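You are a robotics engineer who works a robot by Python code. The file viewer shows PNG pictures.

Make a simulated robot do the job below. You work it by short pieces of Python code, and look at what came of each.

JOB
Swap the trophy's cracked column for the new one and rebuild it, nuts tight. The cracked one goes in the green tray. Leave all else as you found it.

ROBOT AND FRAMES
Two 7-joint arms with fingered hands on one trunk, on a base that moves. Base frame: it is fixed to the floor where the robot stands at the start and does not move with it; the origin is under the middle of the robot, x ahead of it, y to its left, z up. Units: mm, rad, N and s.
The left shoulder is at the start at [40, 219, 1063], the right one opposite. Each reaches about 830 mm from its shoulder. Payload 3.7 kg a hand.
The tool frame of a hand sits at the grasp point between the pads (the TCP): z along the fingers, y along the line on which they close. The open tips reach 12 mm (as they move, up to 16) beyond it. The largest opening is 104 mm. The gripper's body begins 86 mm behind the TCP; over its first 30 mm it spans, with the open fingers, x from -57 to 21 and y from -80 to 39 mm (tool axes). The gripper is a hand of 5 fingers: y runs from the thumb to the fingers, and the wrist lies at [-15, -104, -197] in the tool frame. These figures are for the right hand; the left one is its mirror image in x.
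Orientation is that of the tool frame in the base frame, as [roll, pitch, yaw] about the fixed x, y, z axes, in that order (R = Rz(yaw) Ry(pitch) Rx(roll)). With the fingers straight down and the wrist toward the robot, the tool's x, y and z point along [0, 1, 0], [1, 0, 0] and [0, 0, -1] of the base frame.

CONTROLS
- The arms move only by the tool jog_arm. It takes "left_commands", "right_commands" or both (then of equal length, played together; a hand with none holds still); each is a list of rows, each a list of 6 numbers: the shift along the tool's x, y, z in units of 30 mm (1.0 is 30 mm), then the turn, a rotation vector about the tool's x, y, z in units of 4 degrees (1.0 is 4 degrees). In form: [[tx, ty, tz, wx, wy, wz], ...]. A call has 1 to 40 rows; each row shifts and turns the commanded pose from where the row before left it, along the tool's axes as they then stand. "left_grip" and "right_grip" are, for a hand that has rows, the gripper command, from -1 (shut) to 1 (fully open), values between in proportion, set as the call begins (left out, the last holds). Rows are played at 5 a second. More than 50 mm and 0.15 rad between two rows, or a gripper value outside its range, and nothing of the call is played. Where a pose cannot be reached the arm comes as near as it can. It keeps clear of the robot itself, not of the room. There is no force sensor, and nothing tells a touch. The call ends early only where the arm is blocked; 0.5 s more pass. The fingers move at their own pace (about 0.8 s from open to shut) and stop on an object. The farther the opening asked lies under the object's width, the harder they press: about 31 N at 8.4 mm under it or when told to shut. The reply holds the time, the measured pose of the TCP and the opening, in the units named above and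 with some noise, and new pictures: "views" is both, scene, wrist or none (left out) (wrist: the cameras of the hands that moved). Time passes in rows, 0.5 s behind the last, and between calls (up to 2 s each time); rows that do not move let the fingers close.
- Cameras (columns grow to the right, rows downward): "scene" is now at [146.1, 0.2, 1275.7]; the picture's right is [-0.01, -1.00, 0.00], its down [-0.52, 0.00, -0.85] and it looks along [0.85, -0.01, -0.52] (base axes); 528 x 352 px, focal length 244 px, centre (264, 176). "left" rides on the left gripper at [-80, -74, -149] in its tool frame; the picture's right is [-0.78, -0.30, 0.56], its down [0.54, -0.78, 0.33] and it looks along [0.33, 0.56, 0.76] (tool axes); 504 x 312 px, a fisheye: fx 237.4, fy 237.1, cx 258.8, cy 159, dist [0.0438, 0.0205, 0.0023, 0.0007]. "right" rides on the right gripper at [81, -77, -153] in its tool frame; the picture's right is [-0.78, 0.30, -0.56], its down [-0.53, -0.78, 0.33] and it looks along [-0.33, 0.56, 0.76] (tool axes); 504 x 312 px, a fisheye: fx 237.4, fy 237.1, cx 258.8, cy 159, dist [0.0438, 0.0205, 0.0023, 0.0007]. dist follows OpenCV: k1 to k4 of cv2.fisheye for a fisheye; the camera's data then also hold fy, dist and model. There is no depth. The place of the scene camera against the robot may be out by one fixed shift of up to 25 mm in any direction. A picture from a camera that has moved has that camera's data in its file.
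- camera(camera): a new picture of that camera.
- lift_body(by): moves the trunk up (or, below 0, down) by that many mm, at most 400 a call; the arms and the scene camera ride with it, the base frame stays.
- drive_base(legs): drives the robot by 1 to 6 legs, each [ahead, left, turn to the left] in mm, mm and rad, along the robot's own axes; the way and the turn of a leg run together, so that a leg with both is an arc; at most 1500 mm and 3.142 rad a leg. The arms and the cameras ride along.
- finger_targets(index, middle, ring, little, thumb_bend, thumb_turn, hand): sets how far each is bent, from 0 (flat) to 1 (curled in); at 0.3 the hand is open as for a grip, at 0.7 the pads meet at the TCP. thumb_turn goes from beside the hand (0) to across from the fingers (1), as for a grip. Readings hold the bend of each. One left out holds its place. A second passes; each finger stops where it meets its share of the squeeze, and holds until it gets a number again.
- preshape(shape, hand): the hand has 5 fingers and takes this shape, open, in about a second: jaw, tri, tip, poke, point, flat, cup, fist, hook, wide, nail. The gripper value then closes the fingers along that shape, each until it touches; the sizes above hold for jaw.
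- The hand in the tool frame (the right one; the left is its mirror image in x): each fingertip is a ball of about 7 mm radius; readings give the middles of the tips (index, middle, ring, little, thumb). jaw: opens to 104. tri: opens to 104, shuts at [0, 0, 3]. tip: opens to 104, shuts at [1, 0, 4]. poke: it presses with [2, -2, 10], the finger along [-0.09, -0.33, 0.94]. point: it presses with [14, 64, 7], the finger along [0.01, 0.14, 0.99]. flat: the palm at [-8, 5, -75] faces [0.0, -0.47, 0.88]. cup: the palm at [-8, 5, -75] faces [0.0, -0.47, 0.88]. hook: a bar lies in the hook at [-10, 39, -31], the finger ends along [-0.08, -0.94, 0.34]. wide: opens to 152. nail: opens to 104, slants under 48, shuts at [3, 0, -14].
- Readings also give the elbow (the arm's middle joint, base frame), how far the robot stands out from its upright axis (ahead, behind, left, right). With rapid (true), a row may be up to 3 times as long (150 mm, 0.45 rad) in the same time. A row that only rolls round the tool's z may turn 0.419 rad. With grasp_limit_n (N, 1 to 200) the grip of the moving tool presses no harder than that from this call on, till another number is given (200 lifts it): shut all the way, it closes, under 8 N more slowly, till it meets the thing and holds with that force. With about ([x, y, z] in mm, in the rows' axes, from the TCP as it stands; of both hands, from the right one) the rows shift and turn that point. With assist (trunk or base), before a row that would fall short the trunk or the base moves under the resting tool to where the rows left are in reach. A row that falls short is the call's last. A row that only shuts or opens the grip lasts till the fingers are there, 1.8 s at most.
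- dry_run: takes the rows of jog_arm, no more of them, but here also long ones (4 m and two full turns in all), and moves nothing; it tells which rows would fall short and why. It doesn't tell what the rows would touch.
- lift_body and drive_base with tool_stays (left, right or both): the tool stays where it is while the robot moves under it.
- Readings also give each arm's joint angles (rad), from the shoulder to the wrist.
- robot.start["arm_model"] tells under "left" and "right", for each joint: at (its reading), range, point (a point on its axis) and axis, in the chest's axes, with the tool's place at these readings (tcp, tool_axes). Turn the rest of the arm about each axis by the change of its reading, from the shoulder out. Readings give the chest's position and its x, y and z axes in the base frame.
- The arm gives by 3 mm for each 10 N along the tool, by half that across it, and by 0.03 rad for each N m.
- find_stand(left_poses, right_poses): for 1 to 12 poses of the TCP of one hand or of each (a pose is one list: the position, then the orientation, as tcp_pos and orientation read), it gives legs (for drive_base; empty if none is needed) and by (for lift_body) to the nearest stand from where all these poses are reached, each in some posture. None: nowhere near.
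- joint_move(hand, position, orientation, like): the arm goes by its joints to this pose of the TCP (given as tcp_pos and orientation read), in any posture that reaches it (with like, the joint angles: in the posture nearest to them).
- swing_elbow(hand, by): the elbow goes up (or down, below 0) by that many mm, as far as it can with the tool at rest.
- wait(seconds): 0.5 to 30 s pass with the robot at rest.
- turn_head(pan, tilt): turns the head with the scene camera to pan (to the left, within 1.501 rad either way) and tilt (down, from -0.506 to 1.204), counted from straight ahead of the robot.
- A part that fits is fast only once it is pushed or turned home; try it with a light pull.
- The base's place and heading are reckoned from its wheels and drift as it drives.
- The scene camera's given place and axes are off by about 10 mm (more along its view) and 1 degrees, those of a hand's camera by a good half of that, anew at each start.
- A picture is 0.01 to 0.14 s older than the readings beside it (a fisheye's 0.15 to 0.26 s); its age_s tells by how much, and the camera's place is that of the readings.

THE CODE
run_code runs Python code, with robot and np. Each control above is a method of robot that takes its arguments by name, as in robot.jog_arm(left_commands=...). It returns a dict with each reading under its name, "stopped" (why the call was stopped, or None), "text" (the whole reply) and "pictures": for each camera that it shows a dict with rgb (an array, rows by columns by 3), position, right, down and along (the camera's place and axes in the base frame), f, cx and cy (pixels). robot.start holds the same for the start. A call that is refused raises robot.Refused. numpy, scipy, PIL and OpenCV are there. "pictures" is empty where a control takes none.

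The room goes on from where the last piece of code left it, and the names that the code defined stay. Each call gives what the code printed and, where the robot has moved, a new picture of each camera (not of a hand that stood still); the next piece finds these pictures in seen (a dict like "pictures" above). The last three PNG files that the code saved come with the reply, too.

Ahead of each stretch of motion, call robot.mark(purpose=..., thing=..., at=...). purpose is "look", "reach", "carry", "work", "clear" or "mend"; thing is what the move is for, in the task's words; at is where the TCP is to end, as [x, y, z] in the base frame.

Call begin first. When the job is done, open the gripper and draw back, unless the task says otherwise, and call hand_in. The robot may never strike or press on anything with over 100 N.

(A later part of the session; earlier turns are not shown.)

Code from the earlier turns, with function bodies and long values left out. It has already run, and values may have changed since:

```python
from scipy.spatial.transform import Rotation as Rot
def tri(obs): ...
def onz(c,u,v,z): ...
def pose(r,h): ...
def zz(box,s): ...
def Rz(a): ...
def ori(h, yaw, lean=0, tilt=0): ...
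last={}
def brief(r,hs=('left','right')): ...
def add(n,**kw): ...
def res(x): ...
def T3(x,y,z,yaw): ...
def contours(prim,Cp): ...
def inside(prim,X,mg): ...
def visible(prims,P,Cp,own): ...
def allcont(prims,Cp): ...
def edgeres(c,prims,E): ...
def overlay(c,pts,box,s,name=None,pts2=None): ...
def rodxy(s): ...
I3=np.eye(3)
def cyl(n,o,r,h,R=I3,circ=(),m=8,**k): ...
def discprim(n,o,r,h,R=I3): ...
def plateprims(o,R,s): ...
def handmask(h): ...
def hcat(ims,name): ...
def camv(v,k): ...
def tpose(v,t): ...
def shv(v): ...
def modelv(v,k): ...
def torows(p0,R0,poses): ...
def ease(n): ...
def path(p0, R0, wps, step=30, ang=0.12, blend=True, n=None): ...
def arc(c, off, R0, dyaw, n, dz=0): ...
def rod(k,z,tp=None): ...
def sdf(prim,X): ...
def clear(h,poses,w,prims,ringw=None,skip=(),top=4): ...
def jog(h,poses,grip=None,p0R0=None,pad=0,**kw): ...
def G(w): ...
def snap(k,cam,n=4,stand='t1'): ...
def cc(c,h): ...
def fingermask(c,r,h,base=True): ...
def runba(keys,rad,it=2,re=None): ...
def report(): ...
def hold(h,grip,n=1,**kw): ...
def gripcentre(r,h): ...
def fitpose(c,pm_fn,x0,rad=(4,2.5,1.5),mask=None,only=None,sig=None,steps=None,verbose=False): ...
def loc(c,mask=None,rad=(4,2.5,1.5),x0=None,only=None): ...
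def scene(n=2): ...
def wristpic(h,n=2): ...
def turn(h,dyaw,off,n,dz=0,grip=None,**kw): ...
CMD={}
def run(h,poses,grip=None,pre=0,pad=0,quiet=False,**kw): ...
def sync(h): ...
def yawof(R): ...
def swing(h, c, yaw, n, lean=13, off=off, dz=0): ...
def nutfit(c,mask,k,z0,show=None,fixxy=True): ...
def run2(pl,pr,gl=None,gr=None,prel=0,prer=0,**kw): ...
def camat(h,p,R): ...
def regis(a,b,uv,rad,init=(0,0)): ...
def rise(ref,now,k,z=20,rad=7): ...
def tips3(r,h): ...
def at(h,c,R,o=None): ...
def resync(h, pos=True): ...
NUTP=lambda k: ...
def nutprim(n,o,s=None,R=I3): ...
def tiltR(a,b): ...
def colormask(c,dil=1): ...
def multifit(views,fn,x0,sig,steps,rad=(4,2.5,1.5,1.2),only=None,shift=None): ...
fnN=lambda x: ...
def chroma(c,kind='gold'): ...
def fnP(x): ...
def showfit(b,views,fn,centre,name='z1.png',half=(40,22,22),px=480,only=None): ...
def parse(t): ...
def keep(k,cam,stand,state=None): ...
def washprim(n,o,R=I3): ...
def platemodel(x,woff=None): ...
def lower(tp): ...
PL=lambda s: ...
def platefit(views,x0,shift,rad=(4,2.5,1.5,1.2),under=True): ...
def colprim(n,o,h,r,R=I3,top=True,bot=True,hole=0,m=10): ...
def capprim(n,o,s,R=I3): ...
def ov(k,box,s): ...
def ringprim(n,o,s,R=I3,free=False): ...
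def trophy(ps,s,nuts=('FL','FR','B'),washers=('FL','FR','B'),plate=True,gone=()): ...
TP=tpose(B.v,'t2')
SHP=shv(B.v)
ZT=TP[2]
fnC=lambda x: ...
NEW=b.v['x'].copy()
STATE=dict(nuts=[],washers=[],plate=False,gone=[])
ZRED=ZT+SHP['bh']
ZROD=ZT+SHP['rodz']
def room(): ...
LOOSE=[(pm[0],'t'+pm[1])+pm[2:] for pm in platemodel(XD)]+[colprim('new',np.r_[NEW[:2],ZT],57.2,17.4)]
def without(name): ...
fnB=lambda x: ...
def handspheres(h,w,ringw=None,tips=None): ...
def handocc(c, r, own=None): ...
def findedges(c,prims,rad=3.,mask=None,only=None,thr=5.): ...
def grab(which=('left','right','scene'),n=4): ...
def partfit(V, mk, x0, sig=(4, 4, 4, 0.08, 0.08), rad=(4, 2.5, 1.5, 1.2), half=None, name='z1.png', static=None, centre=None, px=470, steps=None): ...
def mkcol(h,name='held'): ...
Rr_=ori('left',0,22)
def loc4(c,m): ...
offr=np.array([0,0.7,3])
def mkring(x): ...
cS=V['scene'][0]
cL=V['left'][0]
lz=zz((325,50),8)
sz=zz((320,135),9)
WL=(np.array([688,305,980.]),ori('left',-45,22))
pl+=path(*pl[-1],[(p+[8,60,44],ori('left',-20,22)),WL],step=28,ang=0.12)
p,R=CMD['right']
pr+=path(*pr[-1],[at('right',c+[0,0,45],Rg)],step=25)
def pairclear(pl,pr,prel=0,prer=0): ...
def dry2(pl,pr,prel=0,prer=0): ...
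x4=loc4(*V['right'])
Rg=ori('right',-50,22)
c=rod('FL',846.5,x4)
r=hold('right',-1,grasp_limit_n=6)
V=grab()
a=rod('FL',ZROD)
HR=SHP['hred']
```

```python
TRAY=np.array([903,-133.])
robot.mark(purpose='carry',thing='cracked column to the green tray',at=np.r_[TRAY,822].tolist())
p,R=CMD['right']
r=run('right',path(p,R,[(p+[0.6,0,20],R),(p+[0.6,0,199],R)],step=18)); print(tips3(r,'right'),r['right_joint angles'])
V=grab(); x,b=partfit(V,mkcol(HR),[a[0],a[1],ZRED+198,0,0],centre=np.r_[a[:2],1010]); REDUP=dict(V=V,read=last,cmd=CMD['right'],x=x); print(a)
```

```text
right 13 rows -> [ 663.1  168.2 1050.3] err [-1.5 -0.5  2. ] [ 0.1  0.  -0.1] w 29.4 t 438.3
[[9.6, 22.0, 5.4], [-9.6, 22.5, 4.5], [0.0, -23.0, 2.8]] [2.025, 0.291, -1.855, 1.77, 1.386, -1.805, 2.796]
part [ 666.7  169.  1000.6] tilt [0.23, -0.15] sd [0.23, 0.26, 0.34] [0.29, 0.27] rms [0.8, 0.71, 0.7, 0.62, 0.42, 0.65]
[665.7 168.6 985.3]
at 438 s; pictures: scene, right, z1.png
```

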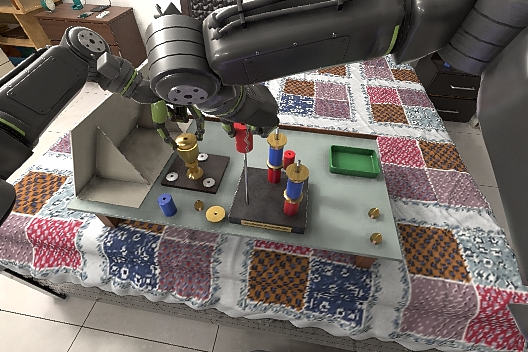

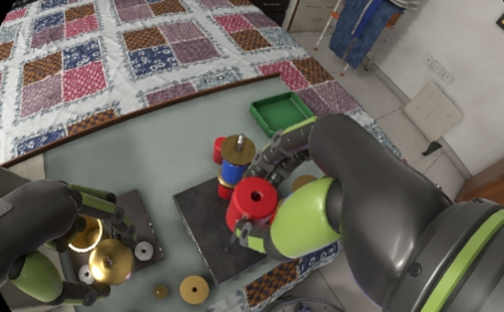

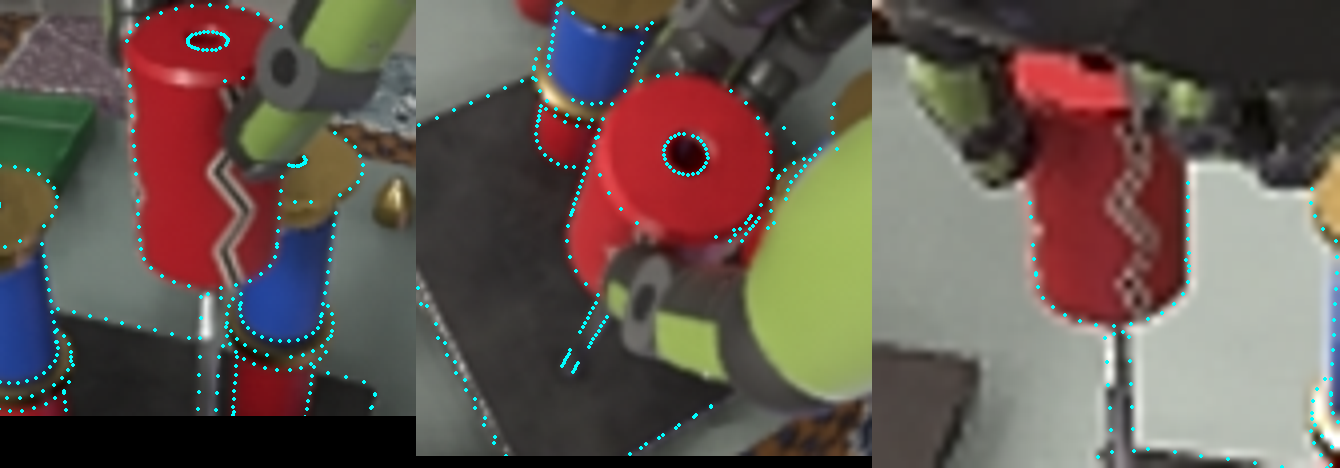

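```python
print('tray',[onz(V['scene'][0],*q,793) for q in [(331,146),(376,148.5),(379,171.5),(331,167)]])
TRAY=np.array([905,-132.]); Rt=ori('right',5,22)
p,R=CMD['right']
wps=[(np.array([690,90,1052.]),ori('right',-42,22)),(np.array([790,-50,1035.]),ori('right',-15,22)),at('right',np.r_[TRAY+[-10,5],920],Rt),at('right',np.r_[TRAY,ZT+3+47+16],Rt)]
pr=path(p,R,wps,step=36,ang=0.11); print(len(pr),clear('right',pr,35,room(),0,skip=['rodFL']))
Rn=ori('right',28,22); cn=np.r_[NEW[:2],ZT+46.5]
print(robot.dry_run(right_commands=torows(p,R,pr+[at('right',np.r_[TRAY,ZT+50],Rt),at('right',np.r_[TRAY,ZT+100],Rt),at('right',cn+[0,0,45],Rn),at('right',cn,Rn),at('right',cn+[0,0,230],Rn)]))['text'].split('\n')[0])
r=run('right',pr); print(tips3(r,'right'),r['right_joint angles'],r['right_elbow'])
V=grab(); g=gripcentre(r,'right')[0]
x,b=partfit(V,mkcol(HR),[g[0],g[1],pose(r,'right')[0][2]-50,0,0],half=90)
```

```text
tray [array([946.8, -60.4, 793. ]), array([ 961. , -209.9,  793. ]), array([ 853.9, -203.5,  793. ]), array([847.5, -57.8, 793. ])]
16 [(55.2, 'table', 15, [-9.0, 24.0, 4.0]), (61.0, 'rodFR', 3, [0.0, -24.0, 2.0]), (78.9, 'rodB', 2, [9.0, 24.0, 4.0]), (87.7, 'capFR', 4, [0.0, -24.0, 2.0])]
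every row is in reach
right 16 rows -> [ 903.3 -132.8  838.5] err [-0.7  0.4  1.5] [ 0.  -0.  -0.3] w 29.4 t 442.5
[[9.6, 22.0, 5.4], [-9.1, 21.9, 4.9], [-1.3, -22.1, 2.8]] [1.496, 1.072, -1.962, 1.098, 1.958, -0.421, 0.314] [551.2, -319.2, 1132.8]
part [ 904.3 -128.5  791.4] tilt [2.07, 0.45] sd [0.49, 0.47, 0.57] [0.28, 0.36] rms [0.58, 0.76, 0.84, 0.41, 0.42, 0.64]
at 443 s; pictures: scene, right, z1.png
```

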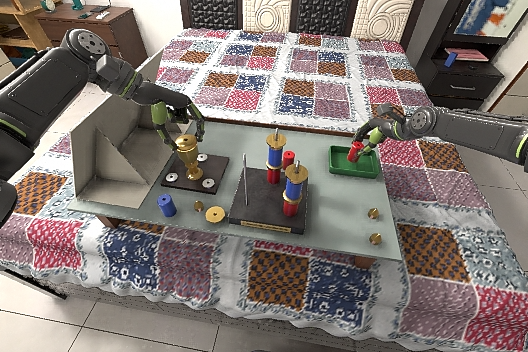

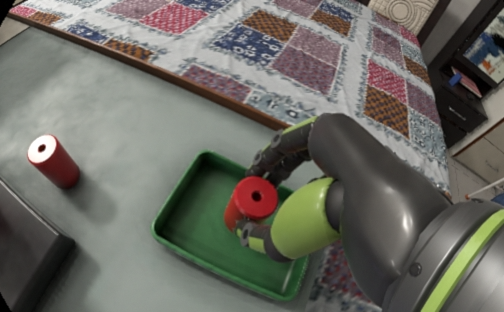

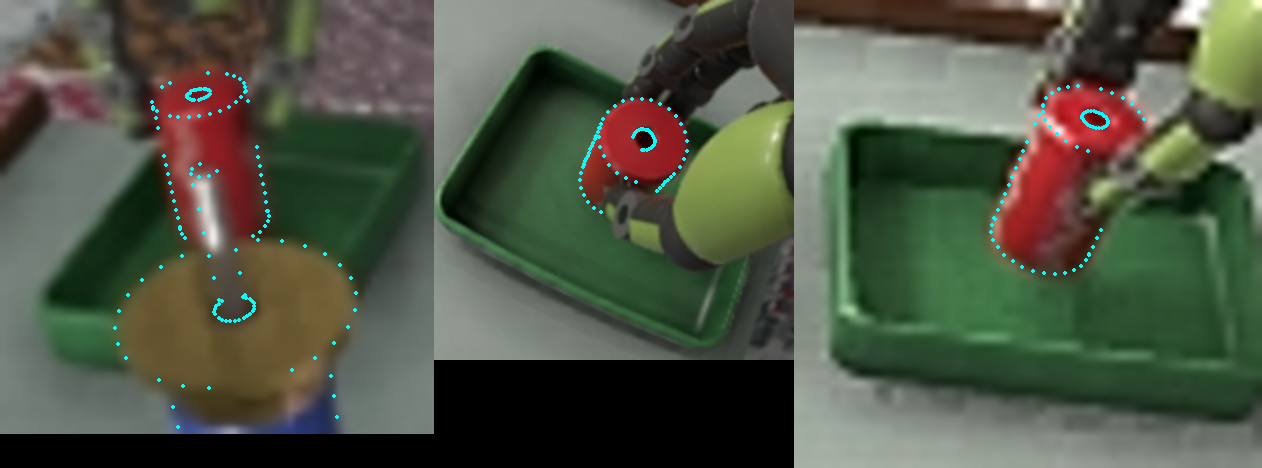

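```python
c0=V['right'][0]; resync('right'); p,R=CMD['right']
r=run('right',path(p,R,[(p+[0,0,-19.5],R)],step=7)); print(tips3(r,'right'))
V=grab(('right','scene')); d,e=regis(c0,V['right'][0],(257,197),14); print('shift in hand',d)
x,b=partfit(V,mkcol(HR),[x[0],x[1],x[2]-19.5,x[3],x[4]],half=70)
```

```text
right 4 rows -> [ 902.3 -133.3  818.1] err [-1.  -0.5 -0.9] [ 0.2 -0.1  0. ] w 28.0 t 444.4
[[9.6, 22.0, 5.4], [-9.1, 21.9, 5.0], [-1.1, -22.6, 3.2]]
shift in hand [-0.3  0.2]
part [ 904.7 -128.2  770.5] tilt [2.85, 0.84] sd [0.66, 0.52, 0.79] [0.3, 0.45] rms [0.77, 0.31, 0.63, 0.68]
at 444 s; pictures: scene, right, z1.png
```

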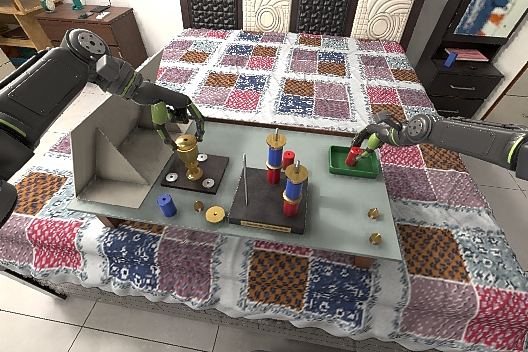

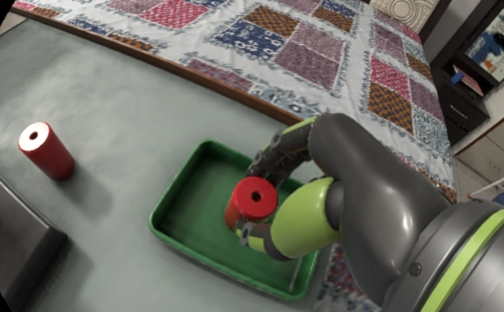

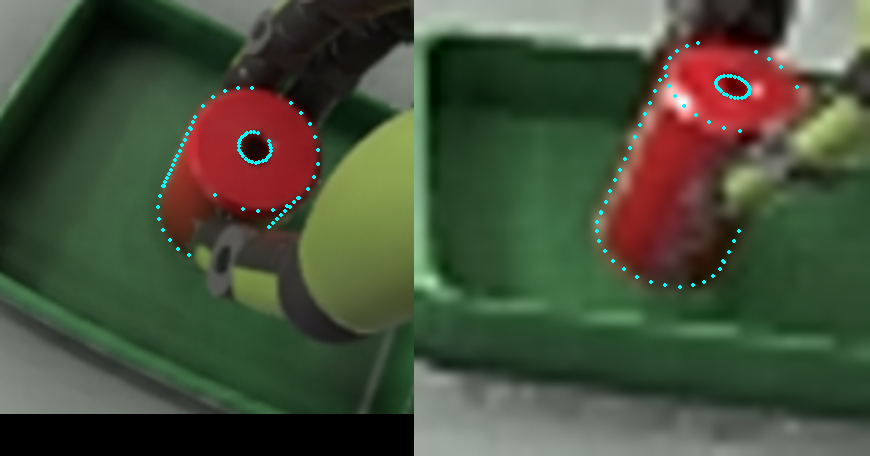

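```python
def inhand(c,m,r,h,mk,x0):
    b=multifit([(c,m)],mk,x0,[3,3,3,0.1,0.1],[.05]*3+[2e-4]*2,rad=(3,2,1.5,1.2)); x=b.v['x']; p,R=pose(r,h)
    return (R.T@(x[:3]-p)).round(2).tolist(), np.degrees(R.T@tiltR(x[3],x[4])@[0,0,1]).round(2).tolist(), np.degrees(b.sd['x'][3:]).round(2).tolist()
print(inhand(*REDUP['V']['right'],REDUP['read'],'right',mkcol(HR),REDUP['x']))
print(inhand(*V['right'],last,'right',mkcol(HR),x))
hcat([overlay(c_,None,(210,165,290,245),6) for c_ in (REDUP['V']['right'][0],c0,V['right'][0])],'z1.png')
```

```text
([-17.44, 0.29, 49.19], [21.22, 1.36, -53.2], [0.4, 0.43])
([-13.58, 2.18, 47.77], [18.77, 0.43, -54.13], [0.31, 0.54])
at 444 s; pictures: z1.png
```

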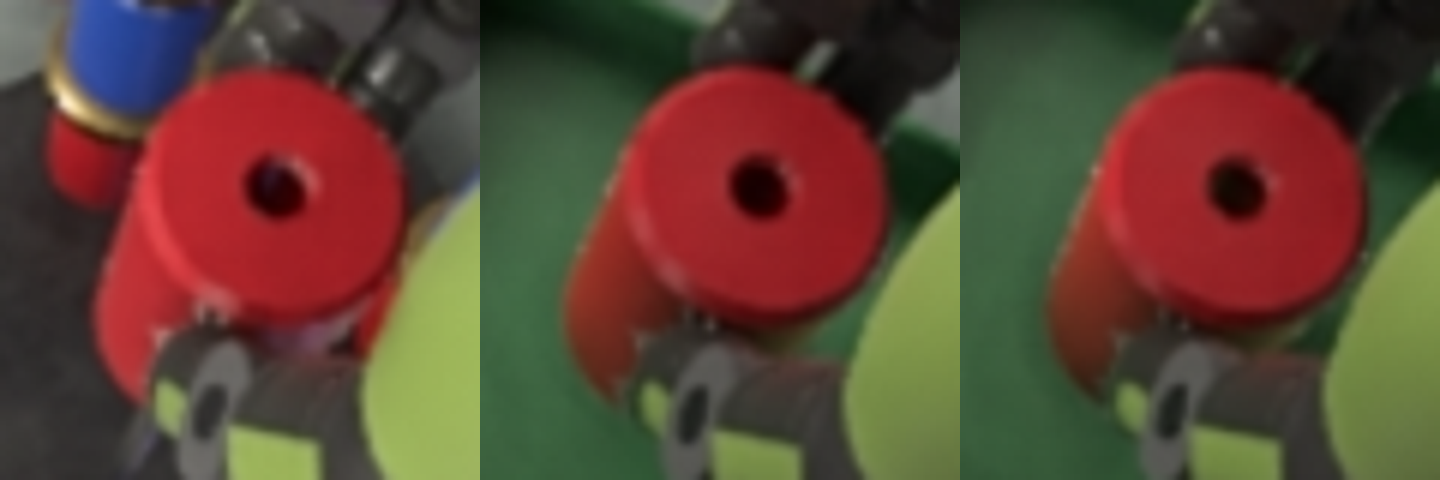

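```python
LOOSE.append(colprim('cracked',[904.7,-130,771],57.2,17.4))
p,R=CMD['right']
pr=[(p+[0,0,-0.8],R),(p+[0,0,-0.8],R)]+path(p,R,[(p+[0,0,38],R),at('right',cn+[12,-70,62],ori('right',22,22)),at('right',cn+[0,0,42],Rn)],step=30,ang=0.1)
print(len(pr),clear('right',pr[2:],58,room(),0))
robot.mark(purpose='reach',thing='new column',at=(cn+[0,0,3]).tolist())
r=run('right',pr,G(58)); resync('right'); print(r['right_joint angles'])
V=grab(); x4=loc4(*V['right'])
st_=trophy(TP,SHP,**STATE)
b=multifit([V['right']],lambda x:[colprim('new',x[:3],57.2,17.4,hole=4.2)]+st_,np.r_[NEW[:2],ZT],[4,4,1.0],0.05,only=lambda s:s=='new'); xn=b.v['x']; print(xn,b.sd['x'],b.rms)
hcat([overlay(V['right'][0],findedges(V['right'][0],[colprim('new',xn,57.2,17.4,hole=4.2)]+st_,1.5,V['right'][1])['shown'],(150,130,330,290),4),overlay(V['scene'][0],None,(270,130,390,190),6)],'z1.png')
```

```text
12 [(11.3, 'cracked', 0, [-9.0, 36.0, 4.0]), (26.1, 'new', 9, [-9.0, 36.0, 4.0]), (45.1, 'rodB', 9, [81.0, -77.0, -153.0]), (46.5, 'ringB', 9, [0.0, -36.0, 2.0])]
right 12 rows -> [850.3  74.6 858.4] err [-1.4  0.2 -1.1] [-0.1  0.3 -0. ] w 58.7 t 448.1
[1.552, 0.777, -1.944, 1.175, 1.929, -0.49, 0.288]
trophy [698.7 113.1 767.8] -0.73 [0.07, 0.17, 0.22] 0.81 164
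[853.1  77.2 768.4] [0.3 0.1 0.8] [0.78]
at 448 s; pictures: scene, right, z1.png
```

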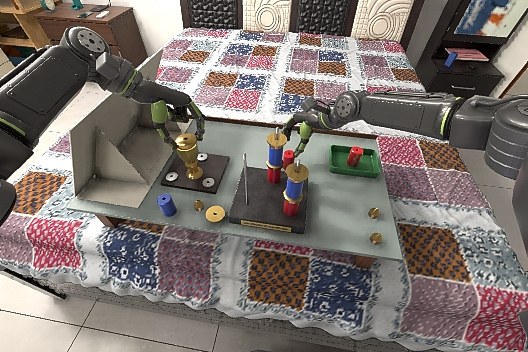

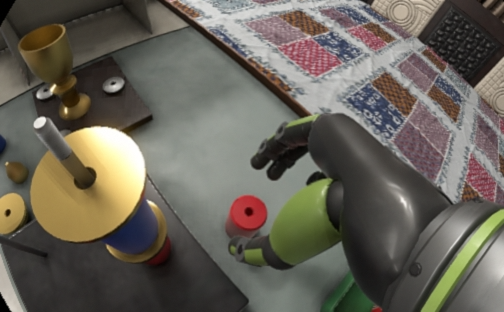

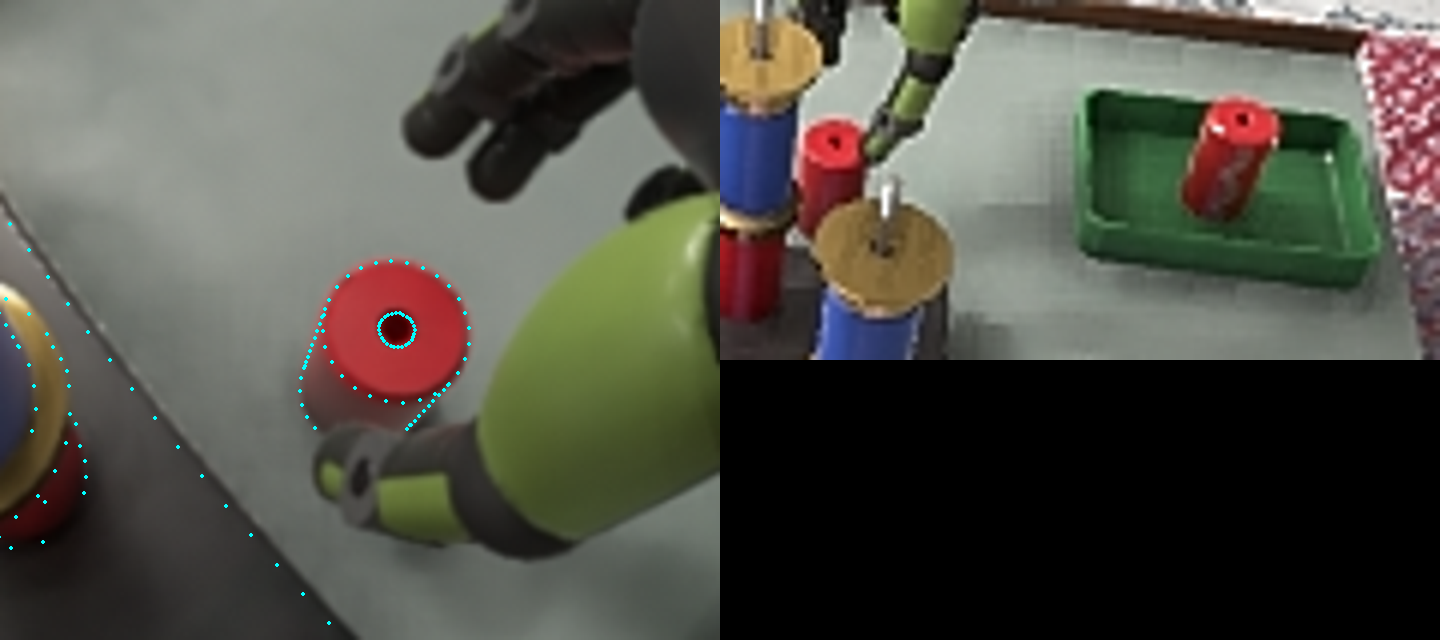

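```python
cn=np.r_[xn[:2]-[0.3,0.3],ZT+46]
pr=path(*CMD['right'],[at('right',cn,Rn)],step=13); print(clear('right',pr,58,room(),0,skip=['new']))
r=run('right',pr)
r=hold('right',-1,grasp_limit_n=6); print(gripcentre(r,'right')); NEWGRIP=dict(read=last,cmd=CMD['right'])
V=grab(('right','scene')); x,b=partfit(V,mkcol(HR),np.r_[cn[:2],ZT,0,0],half=50,centre=cn)
```

```text
[(18.3, 'base', 3, [0.0, -36.0, 2.0]), (22.8, 'capB', 3, [81.0, -77.0, -153.0]), (27.5, 'rodB', 3, [81.0, -77.0, -153.0]), (35.2, 'table', 3, [-9.0, 36.0, 4.0])]
right 4 rows -> [852.5  73.9 817.3] err [ 0.1 -1.5  0.3] [-0.1 -0.1  0.2] w 58.7 t 449.3
right grip -> 30.2 [852.6  73.5 817.5] [[8.7, 20.7, 4.0], [-9.1, 21.7, 3.3], [-0.7, -24.6, 3.0]] t 451.2
(array([851.9,  72.9]), np.float64(16.69453373451537), array([817. , 811.1, 814.4]))
part [851.6  73.8 764.8] tilt [-1.15, 2.3] sd [0.47, 0.45, 0.69] [0.37, 0.38] rms [0.73, 0.49, 0.58, 0.6]
at 451 s; pictures: scene, right, z1.png
```

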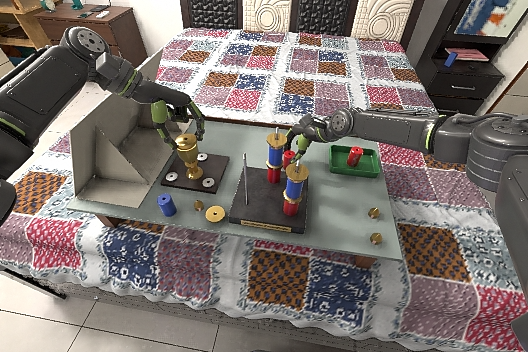

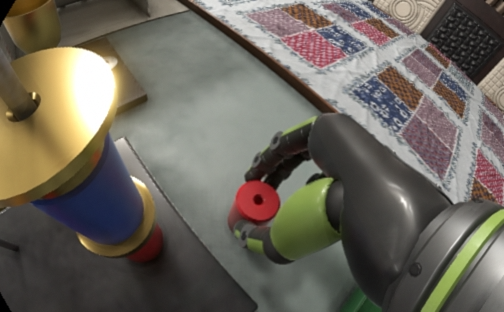

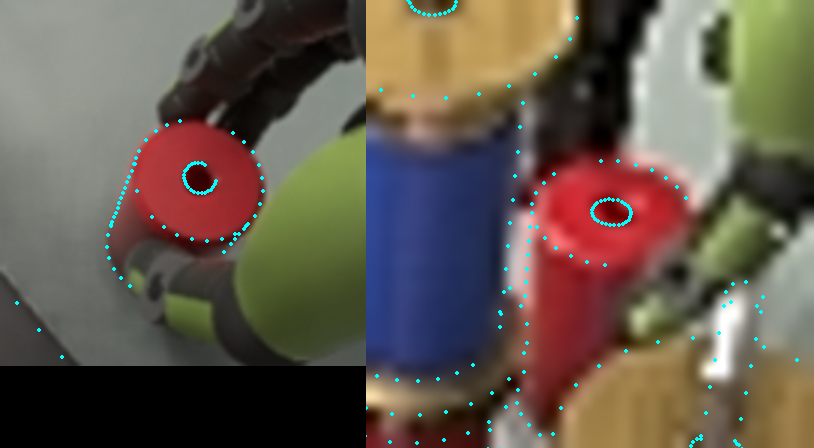

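```python
p,R=CMD['right']; a=rod('FL',ZROD)
robot.mark(purpose='carry',thing='new column onto the front left rod',at=np.r_[a[:2],850].tolist())
tgt=at('right',np.r_[a[:2],ZROD+12+47],Rg)
wps=[(p+[3,-5,60],R),(np.array([840,55,1010.]),ori('right',18,22)),(np.array([780,70,1058.]),ori('right',-5,22)),(tgt[0]+[15,-15,6],ori('right',-45,22)),tgt]
pr=path(p,R,wps,step=32,ang=0.1); print(len(pr),clear('right',pr,35,room(),0,skip=['new'])); print(pairclear([],pr)[-5:])
# the hanging column against the rods
print(min(min(sdf(pm,np.array([q+[0,0,-45],q+[0,0,-25]])).min()-17.4 for pm in trophy(TP,SHP,**STATE) if pm[1] in('rodB','rodFR','capB','capFR')) for q,_ in pr))
print(robot.dry_run(right_commands=torows(p,R,pr))['text'].split('\n')[0])
LOOSE=[pm for pm in LOOSE if pm[1]!='new']
r=run('right',pr); print(tips3(r,'right'),r['right_joint angles'])
V=grab(); g=gripcentre(r,'right')[0]; x,b=partfit(V,mkcol(HR),[g[0],g[1],pose(r,'right')[0][2]-50,0,0],centre=np.r_[a[:2],1010]); print(a)
```

```text
20 [(32.0, 'rodB', 0, [81.0, -77.0, -153.0]), (36.2, 'capB', 0, [81.0, -77.0, -153.0]), (36.5, 'base', 0, [0.0, -24.0, 2.0]), (50.6, 'table', 0, [-9.0, 24.0, 4.0])]
[125, 110, 95, 81, 73]
14.751447064807081
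every row is in reach
right 20 rows -> [ 662.1  168.3 1048. ] err [-2.1 -0.4  0.9] [ 0.  -0.3  0.3] w 29.2 t 456.4
[[8.7, 20.7, 4.0], [-9.1, 21.7, 3.3], [-0.7, -24.6, 3.0]] [2.169, 0.236, -2.039, 1.785, 1.503, -1.635, 2.827]
part [662.8 169.7 996.5] tilt [1.15, -0.78] sd [0.23, 0.27, 0.35] [0.3, 0.25] rms [0.67, 0.61, 0.69, 0.77, 0.33, 0.69]
[665.7 168.6 985.3]
at 456 s; pictures: scene, right, z1.png
```

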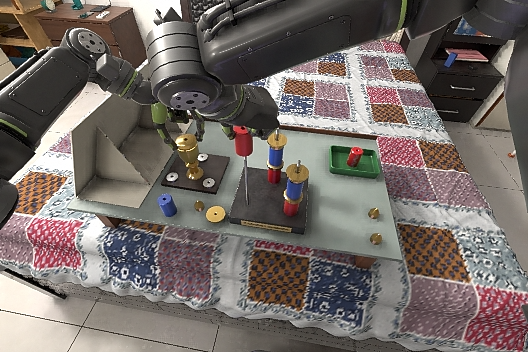

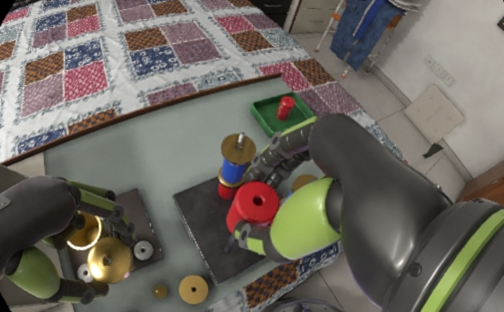

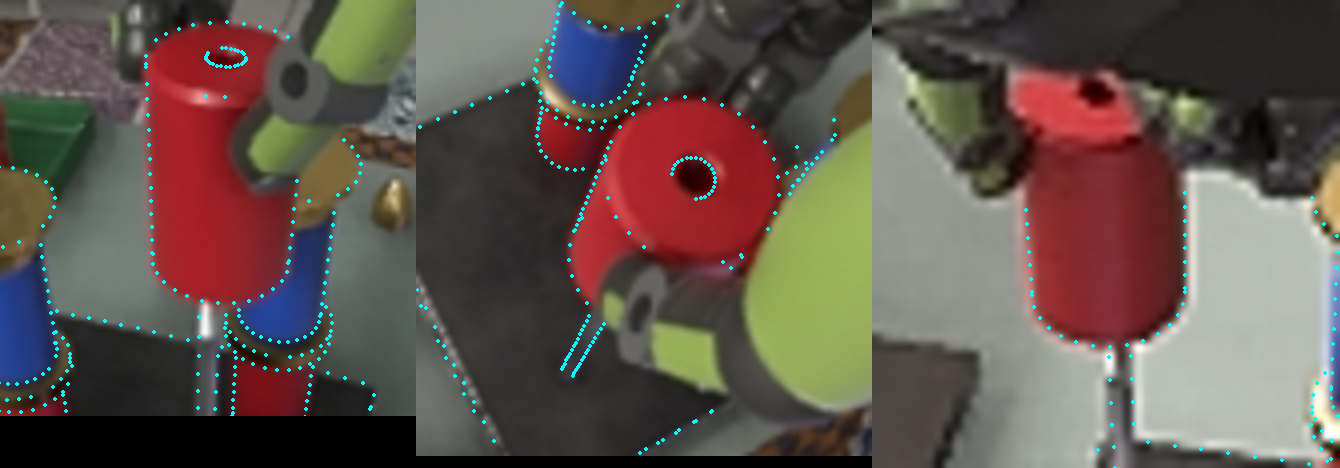

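```python
def corrected(h,x,target,yaw=0.,k=1.0):
    p,R=CMD[h]; pm,Rm_=pose(last,h); Dr=Rz(yaw)@Rot.from_rotvec([-k*x[3],-k*x[4],0]).as_matrix(); lever=pm-x[:3]
    return (p+(np.array(target)-x[:3])+Dr@lever-lever, Dr@R)
resync('right')
t=corrected('right',x,a+[0,0,3.5]); r=run('right',path(*CMD['right'],[t],n=3))
V=grab(); x,b=partfit(V,mkcol(HR),np.r_[a+[0,0,3.5],0,0],centre=np.r_[a[:2],1005]); print(x[:3]-a)
```

```text
right 3 rows -> [ 667.3  166.8 1039.3] err [ 1.5 -1.4 -1.1] [-0.1  0.2 -0.1] w 29.2 t 457.5
part [666.5 167.5 987.6] tilt [0.28, 0.35] sd [0.22, 0.26, 0.36] [0.3, 0.24] rms [0.46, 0.65, 0.84, 0.73, 0.16, 0.69]
[ 0.7 -1.1  2.3]
at 457 s; pictures: scene, right, z1.png
```

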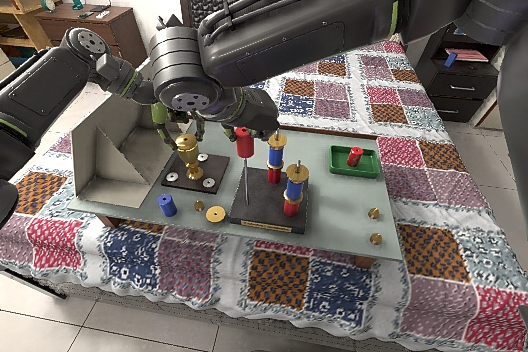

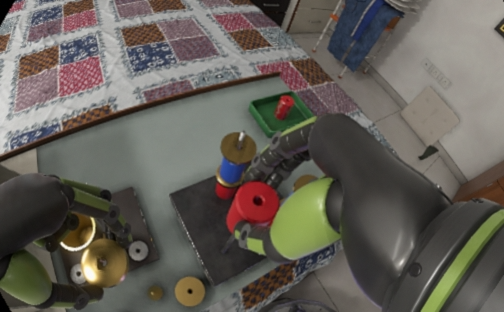

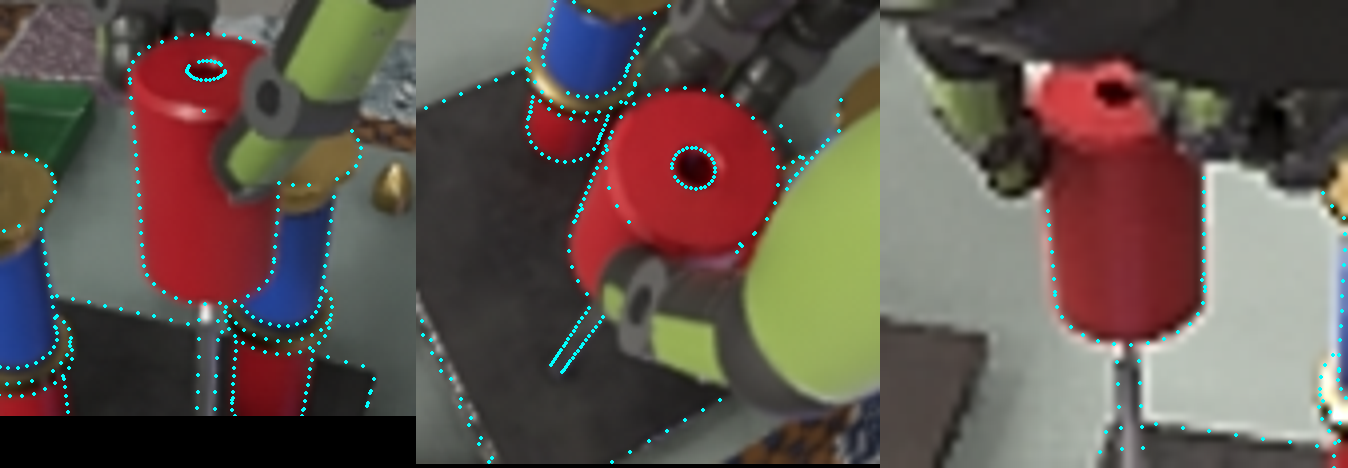

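```python
p,R=CMD['right']; d=np.array([-0.6,0.9,0])
r=run('right',[(p+d,R),(p+d+[0,0,-1],R),(p+d+[0,0,-4],R),(p+d+[0,0,-8.5],R)])
V=grab(); x,b=partfit(V,mkcol(HR),np.r_[a+[0,0,-5],0,0],centre=np.r_[a[:2],1000]); print(x[:3]-a,tips3(r,'right'))
```

```text
right 4 rows -> [ 666.   167.9 1030.7] err [ 0.8 -1.2 -1.2] [-0.1  0.2 -0.1] w 29.2 t 458.7
part [666.2 168.  979.5] tilt [0.01, 0.3] sd [0.22, 0.27, 0.37] [0.3, 0.24] rms [0.63, 0.64, 0.64, 0.7, 0.15, 0.68]
[ 0.5 -0.5 -5.8] [[8.7, 20.7, 4.0], [-9.1, 21.7, 3.3], [-0.7, -24.6, 3.0]]
at 459 s; pictures: scene, right, z1.png
```

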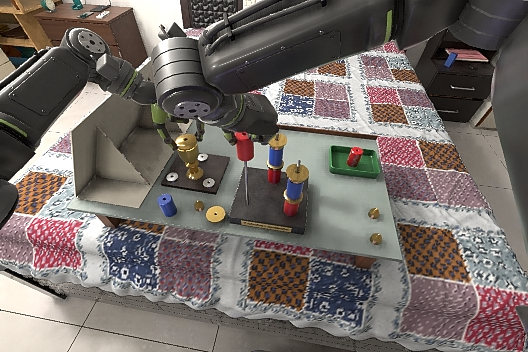

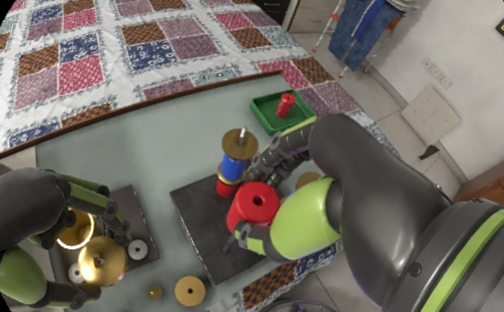

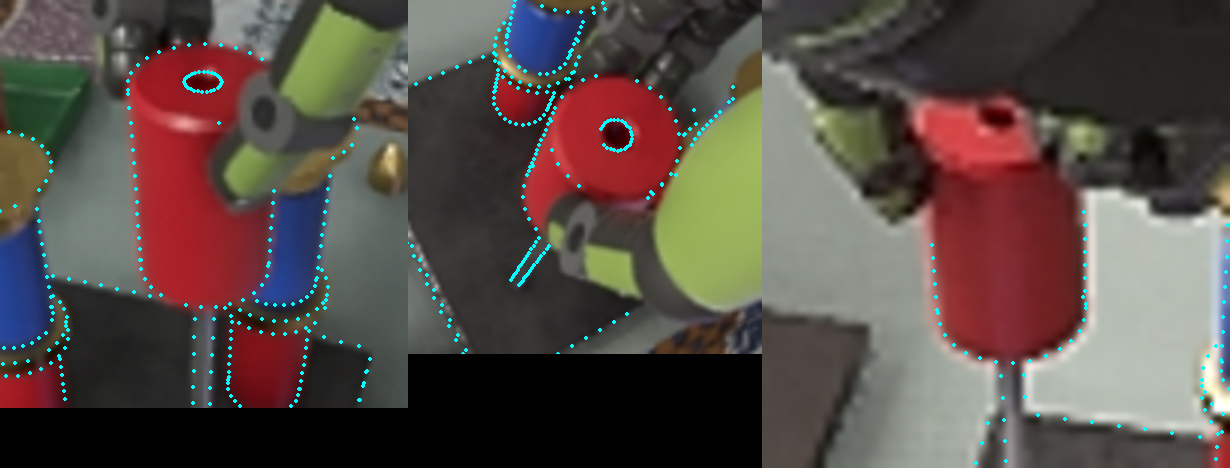

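```python
p,R=CMD['right']
pr=path(p,R,[(p+[-0.3,0.3,-60],R)],step=12)[:-2]; pr+=path(*pr[-1],[(p+[-0.5,0.5,-172],R)],step=17)
r=run('right',pr); print(r['right_joint angles'])
V=grab(); x,b=partfit(V,mkcol(HR),np.r_[a[:2],ZRED+7,0,0],centre=np.r_[a[:2],835]); print(x[:3]-np.r_[a[:2],ZRED],tips3(r,'right'))
```

```text
right 14 rows -> [666.9 169.  858.7] err [ 2.2 -0.6 -1.2] [-0.1  0.2 -0.1] w 29.1 t 462.0
[1.653, 0.22, -2.042, 1.707, 1.073, -1.651, 2.981]
part [665.6 170.3 809.7] tilt [-0.11, -0.19] sd [0.32, 0.35, 0.89] [0.31, 0.28] rms [0.42, 0.61, 0.44, 0.54, 0.54, 0.62]
[-0.1  1.7  9.4] [[9.6, 19.6, 3.7], [-9.1, 21.7, 3.3], [-0.7, -24.6, 3.0]]
at 462 s; pictures: scene, right, z1.png
```

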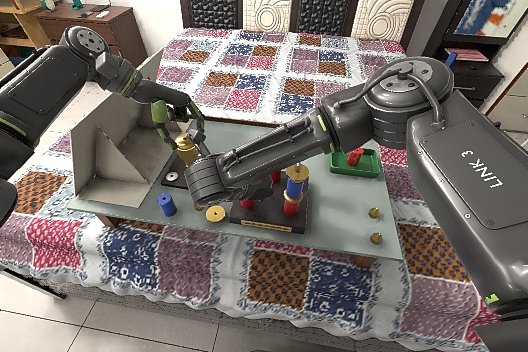

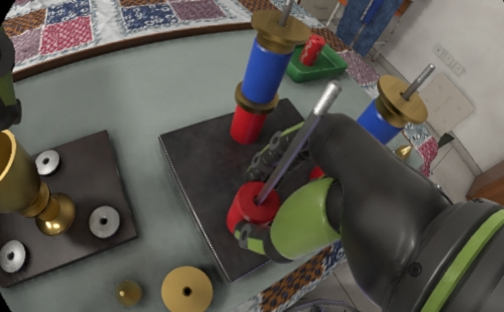

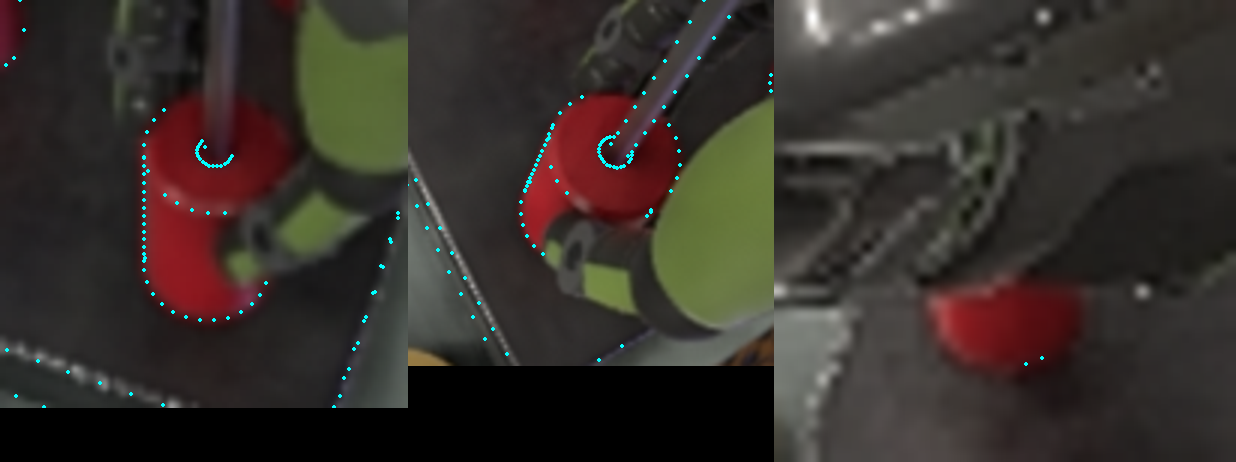

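```python
p,R=CMD['right']; r=run('right',path(p,R,[(p+[0,-1,-9.5],R)],n=3)); print(tips3(r,'right'))
V=grab(('left','right')); x,b=partfit(V,mkcol(HR),np.r_[a[:2],ZRED,0,0],name=None)
STATE['gone']=['cap','blue','ring']
resync('right'); p,R=CMD['right']; WR=(np.array([680,-55,1012.]),ori('right',48,13))
pr=[(p,R)]*2+path(p,R,[(p+[0,0,158],R),(p+[-10,-60,180],ori('right',-40,21)),(np.array([668,-20,1028.]),ori('right',20,16)),WR],step=32,ang=0.125)
print(len(pr),clear('right',pr[2:],56,room(),0))
resync('left'); p,R=CMD['left']
tgt=at('left',np.r_[a[:2],ZROD+12+7.2],Rr_,offr)
pl=path(p,R,[(np.array([678,255,1015.]),ori('left',-25,22)),(tgt[0]+[0,15,6],ori('left',-3,22)),tgt],step=24,ang=0.11)
print(len(pl),clear('left',pl,44,room(),0)); n0=len(pr)-len(pl)+3; print(pairclear(pl,pr,n0,0)); dry2(pl,pr,n0,0)
```

```text
right 3 rows -> [667.  167.  852.3] err [ 2.3 -1.6  1.9] [-0.  -0.1  0. ] w 29.3 t 463.0
[[9.3, 19.8, 4.1], [-8.8, 22.2, 2.2], [0.7, -24.4, 2.9]]
part [666.6 168.  798.9] tilt [0.93, -0.01] sd [0.34, 0.38, 1.0] [0.34, 0.3] rms [0.4, 0.58, 0.43, 0.63]
23 [(10.5, 'redFL', 0, [0.0, -35.0, 2.0]), (12.2, 'rodFL', 0, [9.0, -5.0, -98.0]), (18.5, 'capFR', 1, [-44.0, 35.0, -58.0]), (24.0, 'blueFR', 0, [-44.0, 35.0, -58.0])]
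9 [(23.9, 'rodFL', 8, [9.0, 29.0, 4.0]), (75.7, 'capB', 8, [-9.0, 29.0, 4.0]), (78.8, 'rodB', 8, [-9.0, 29.0, 4.0]), (86.3, 'easel', 0, [45.0, -68.0, -98.0])]
[57, 57, 62, 70, 65, 55, 54, 74, 109, 137, 156, 176, 197, 217, 228, 239, 250, 255, 247, 239, 230, 217, 203, 187, 175, 168]
['every row is in reach']
at 463 s; pictures: scene, right
```

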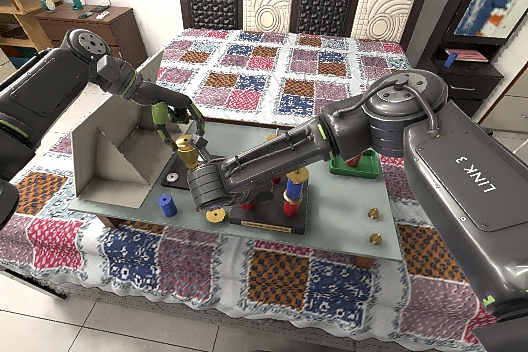

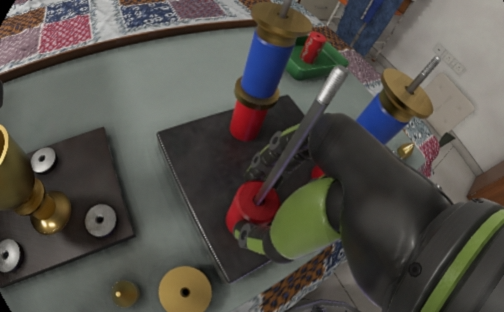

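```python
robot.mark(purpose='carry',thing='gold ring back onto the rod (right hand clears)',at=np.r_[a[:2],868].tolist())
r=run2(pl,pr,gr=G(56),prel=n0); resync('left'); resync('right'); print(tips3(r,'left'))
V=grab(); loc4(*V['left']); loc4(*V['right']); loc(*V['scene']); g=gripcentre(r,'left')[0]
x,b=partfit(V,mkring,[g[0],g[1],ZROD+12,0,0],half=40); print(x[:3]-a)
```

```text
left 26 rows -> [ 664.8  167.4 1007.8] err [-0.2 -2.3  0.5] [-0.1 -0.2  0. ] w 38.2 t 470.2
right 26 rows -> [ 680.   -55.8 1008.3] err [ 0.  -0.8 -3.7] [ 0.2  0.2 -0.1] w 56.1 t 470.2
[[-8.7, 23.6, 4.4], [9.1, 24.7, 3.6], [0.6, -31.4, 3.3]]
trophy [698.3 110.5 767. ] -0.48 [0.16, 0.12, 0.35] 0.79 457
trophy [697.7 111.4 768.5] -0.32 [0.14, 0.24, 0.36] 0.52 526
trophy [696.9 111.8] yaw -0.64 sd [0.2, 0.13] 0.6 539
part [662.2 168.8 995.9] tilt [-2.66, 0.87] sd [0.3, 0.26, 0.32] [0.67, 0.74] rms [0.66, 0.81, 0.53, 0.52, 0.64, 0.62]
[-3.5  0.2 10.5]
at 470 s; pictures: scene, right, left, z1.png
```

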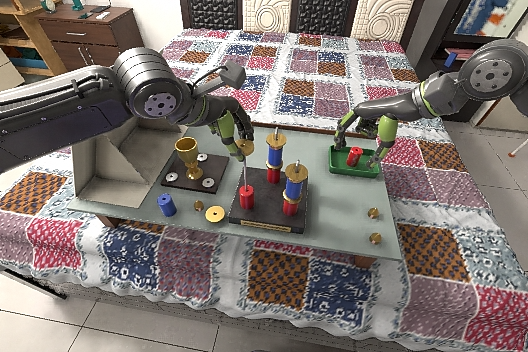

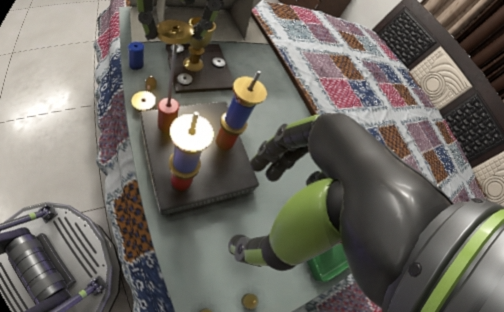

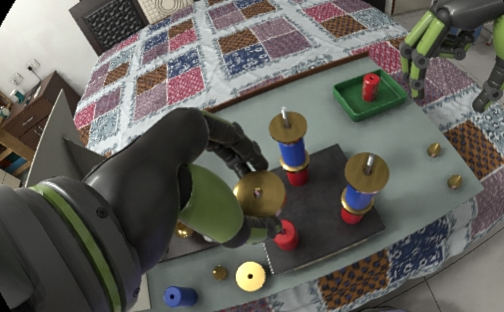

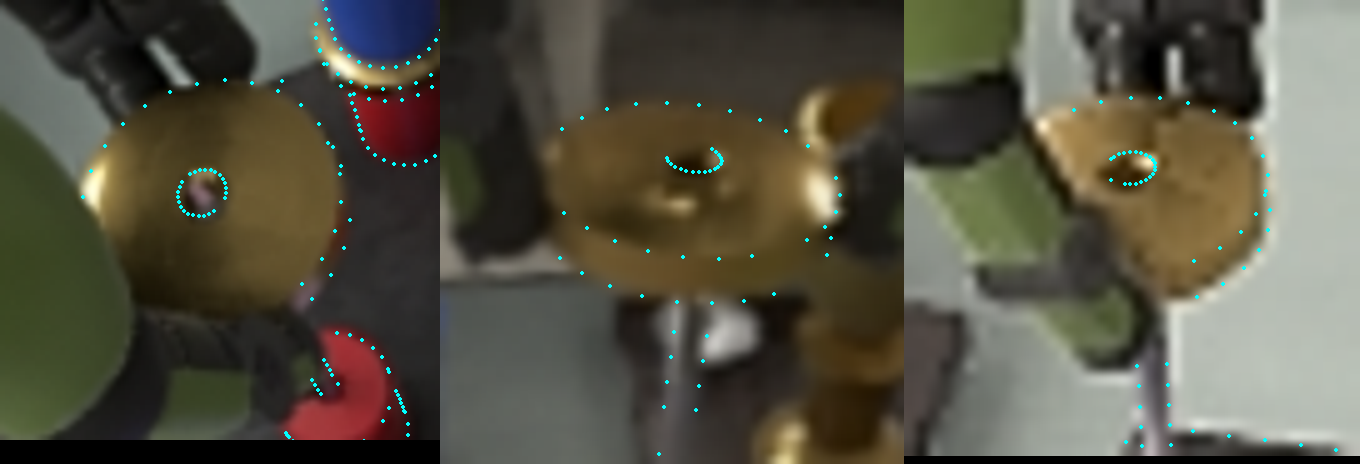

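```python
def threadfit(mk,x0,k='FL',half=40,V=None,zlow=900,**kw):
    V=grab() if V is None else V; a=rod(k,ZROD)
    st_=[pm for pm in trophy(TP,SHP,**STATE) if pm[1]!='rod'+k]
    z0=max(zlow,[pm for pm in trophy(TP,SHP,**STATE) if pm[1]=='rod'+k][0][2][2])
    mk2=lambda x:mk(x[:5])+[cyl('therod',[a[0]+x[5],a[1]+x[6],z0],SHP['rodr'],ZROD-z0,I3,[(ZROD-z0,SHP['rodr'])],m=int(np.clip((ZROD-z0)/2.5,6,36)),mc=8)]
    x,b=partfit(V,mk2,np.r_[x0,0,0],sig=(4,4,4,0.1,0.1,0.7,0.7),half=half,static=st_,steps=[.05]*3+[2e-4]*2+[.05]*2,centre=a+[0,0,12],**kw)
    ar=a+[x[5],x[6],0]; print('rod offset',x[5:].round(2).tolist(),'part-rod',(x[:3]-ar).round(2).tolist()); return x[:5],ar
x,ar=threadfit(mkring,x,V=V)
t=corrected('left',x,ar+[0,0,3.5],k=0.8); r=run('left',path(*CMD['left'],[t],n=3))
x,ar=threadfit(mkring,np.r_[ar+[0,0,3.5],0,0])
```

```text
part [662.1 168.7 995.9] tilt [-2.77, 0.89, -11.33, 24.02] sd [0.31, 0.27, 0.32] [0.68, 0.74, 12.88, 16.73] rms [0.64, 0.82, 0.54, 0.52, 0.69, 0.59]
rod offset [-0.2, 0.42] part-rod [-3.44, -0.25, 10.56]
left 3 rows -> [667.5 168.7 999.4] err [-0.6  1.5 -1.3] [ 0.2  0.  -0.1] w 38.2 t 471.1
part [665.1 169.5 989.3] tilt [0.57, 1.2, -4.99, 12.34] sd [0.3, 0.28, 0.32] [0.79, 0.81, 13.37, 15.41] rms [0.51, 0.76, 0.51, 0.55, 0.77, 0.62]
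rod offset [-0.09, 0.22] part-rod [-0.52, 0.76, 3.99]
at 471 s; pictures: scene, left, z1.png
```

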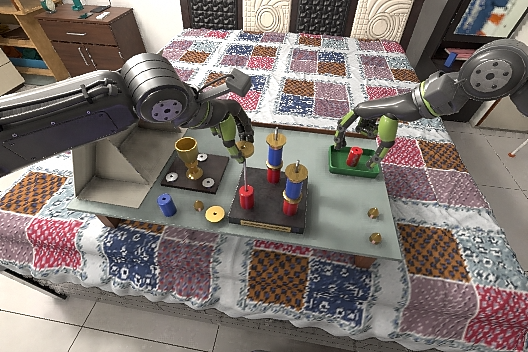

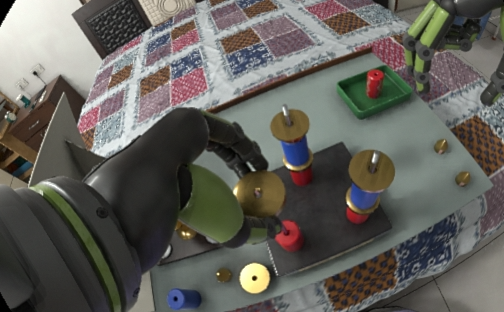

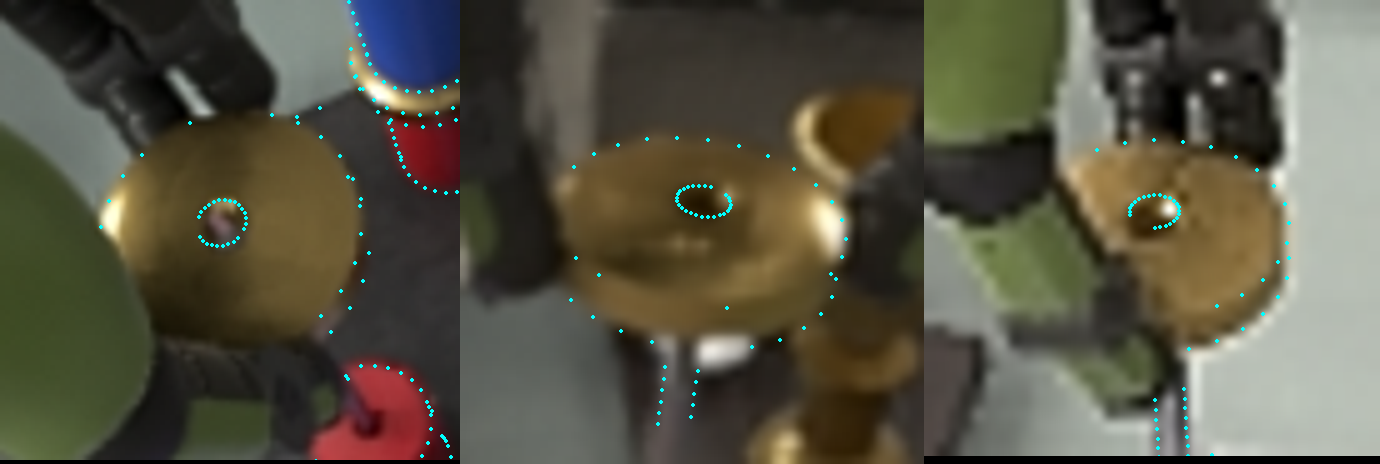

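```python
def enter(h,x,ar,depth=6,k=0.8):
    p,R=CMD[h]; d=np.r_[(ar-x[:3])[:2]*k,0]; gap=x[2]-ar[2]
    return run(h,[(p+d+[0,0,-0.3*gap],R),(p+d+[0,0,-0.7*gap],R),(p+d+[0,0,-gap-0.35*depth],R),(p+d+[0,0,-gap-depth],R)])
r=enter('left',x,ar); print(tips3(r,'left'))
x,ar=threadfit(mkring,np.r_[ar+[0,0,-6],0,0])
```

```text
left 4 rows -> [667.3 166.9 989.6] err [-1.2  0.3 -1.1] [ 0.2 -0.1 -0. ] w 38.2 t 472.4
[[-8.7, 23.6, 4.4], [9.1, 24.7, 3.6], [0.6, -31.4, 3.3]]
part [665.7 168.6 978.5] tilt [-1.22, -0.38, 13.01, 72.07] sd [0.3, 0.27, 0.33] [0.7, 0.77, 14.57, 18.33] rms [0.51, 0.7, 0.53, 0.5, 0.87, 0.62]
rod offset [0.23, 1.26] part-rod [-0.26, -1.21, -6.78]
at 472 s; pictures: scene, left, z1.png
```

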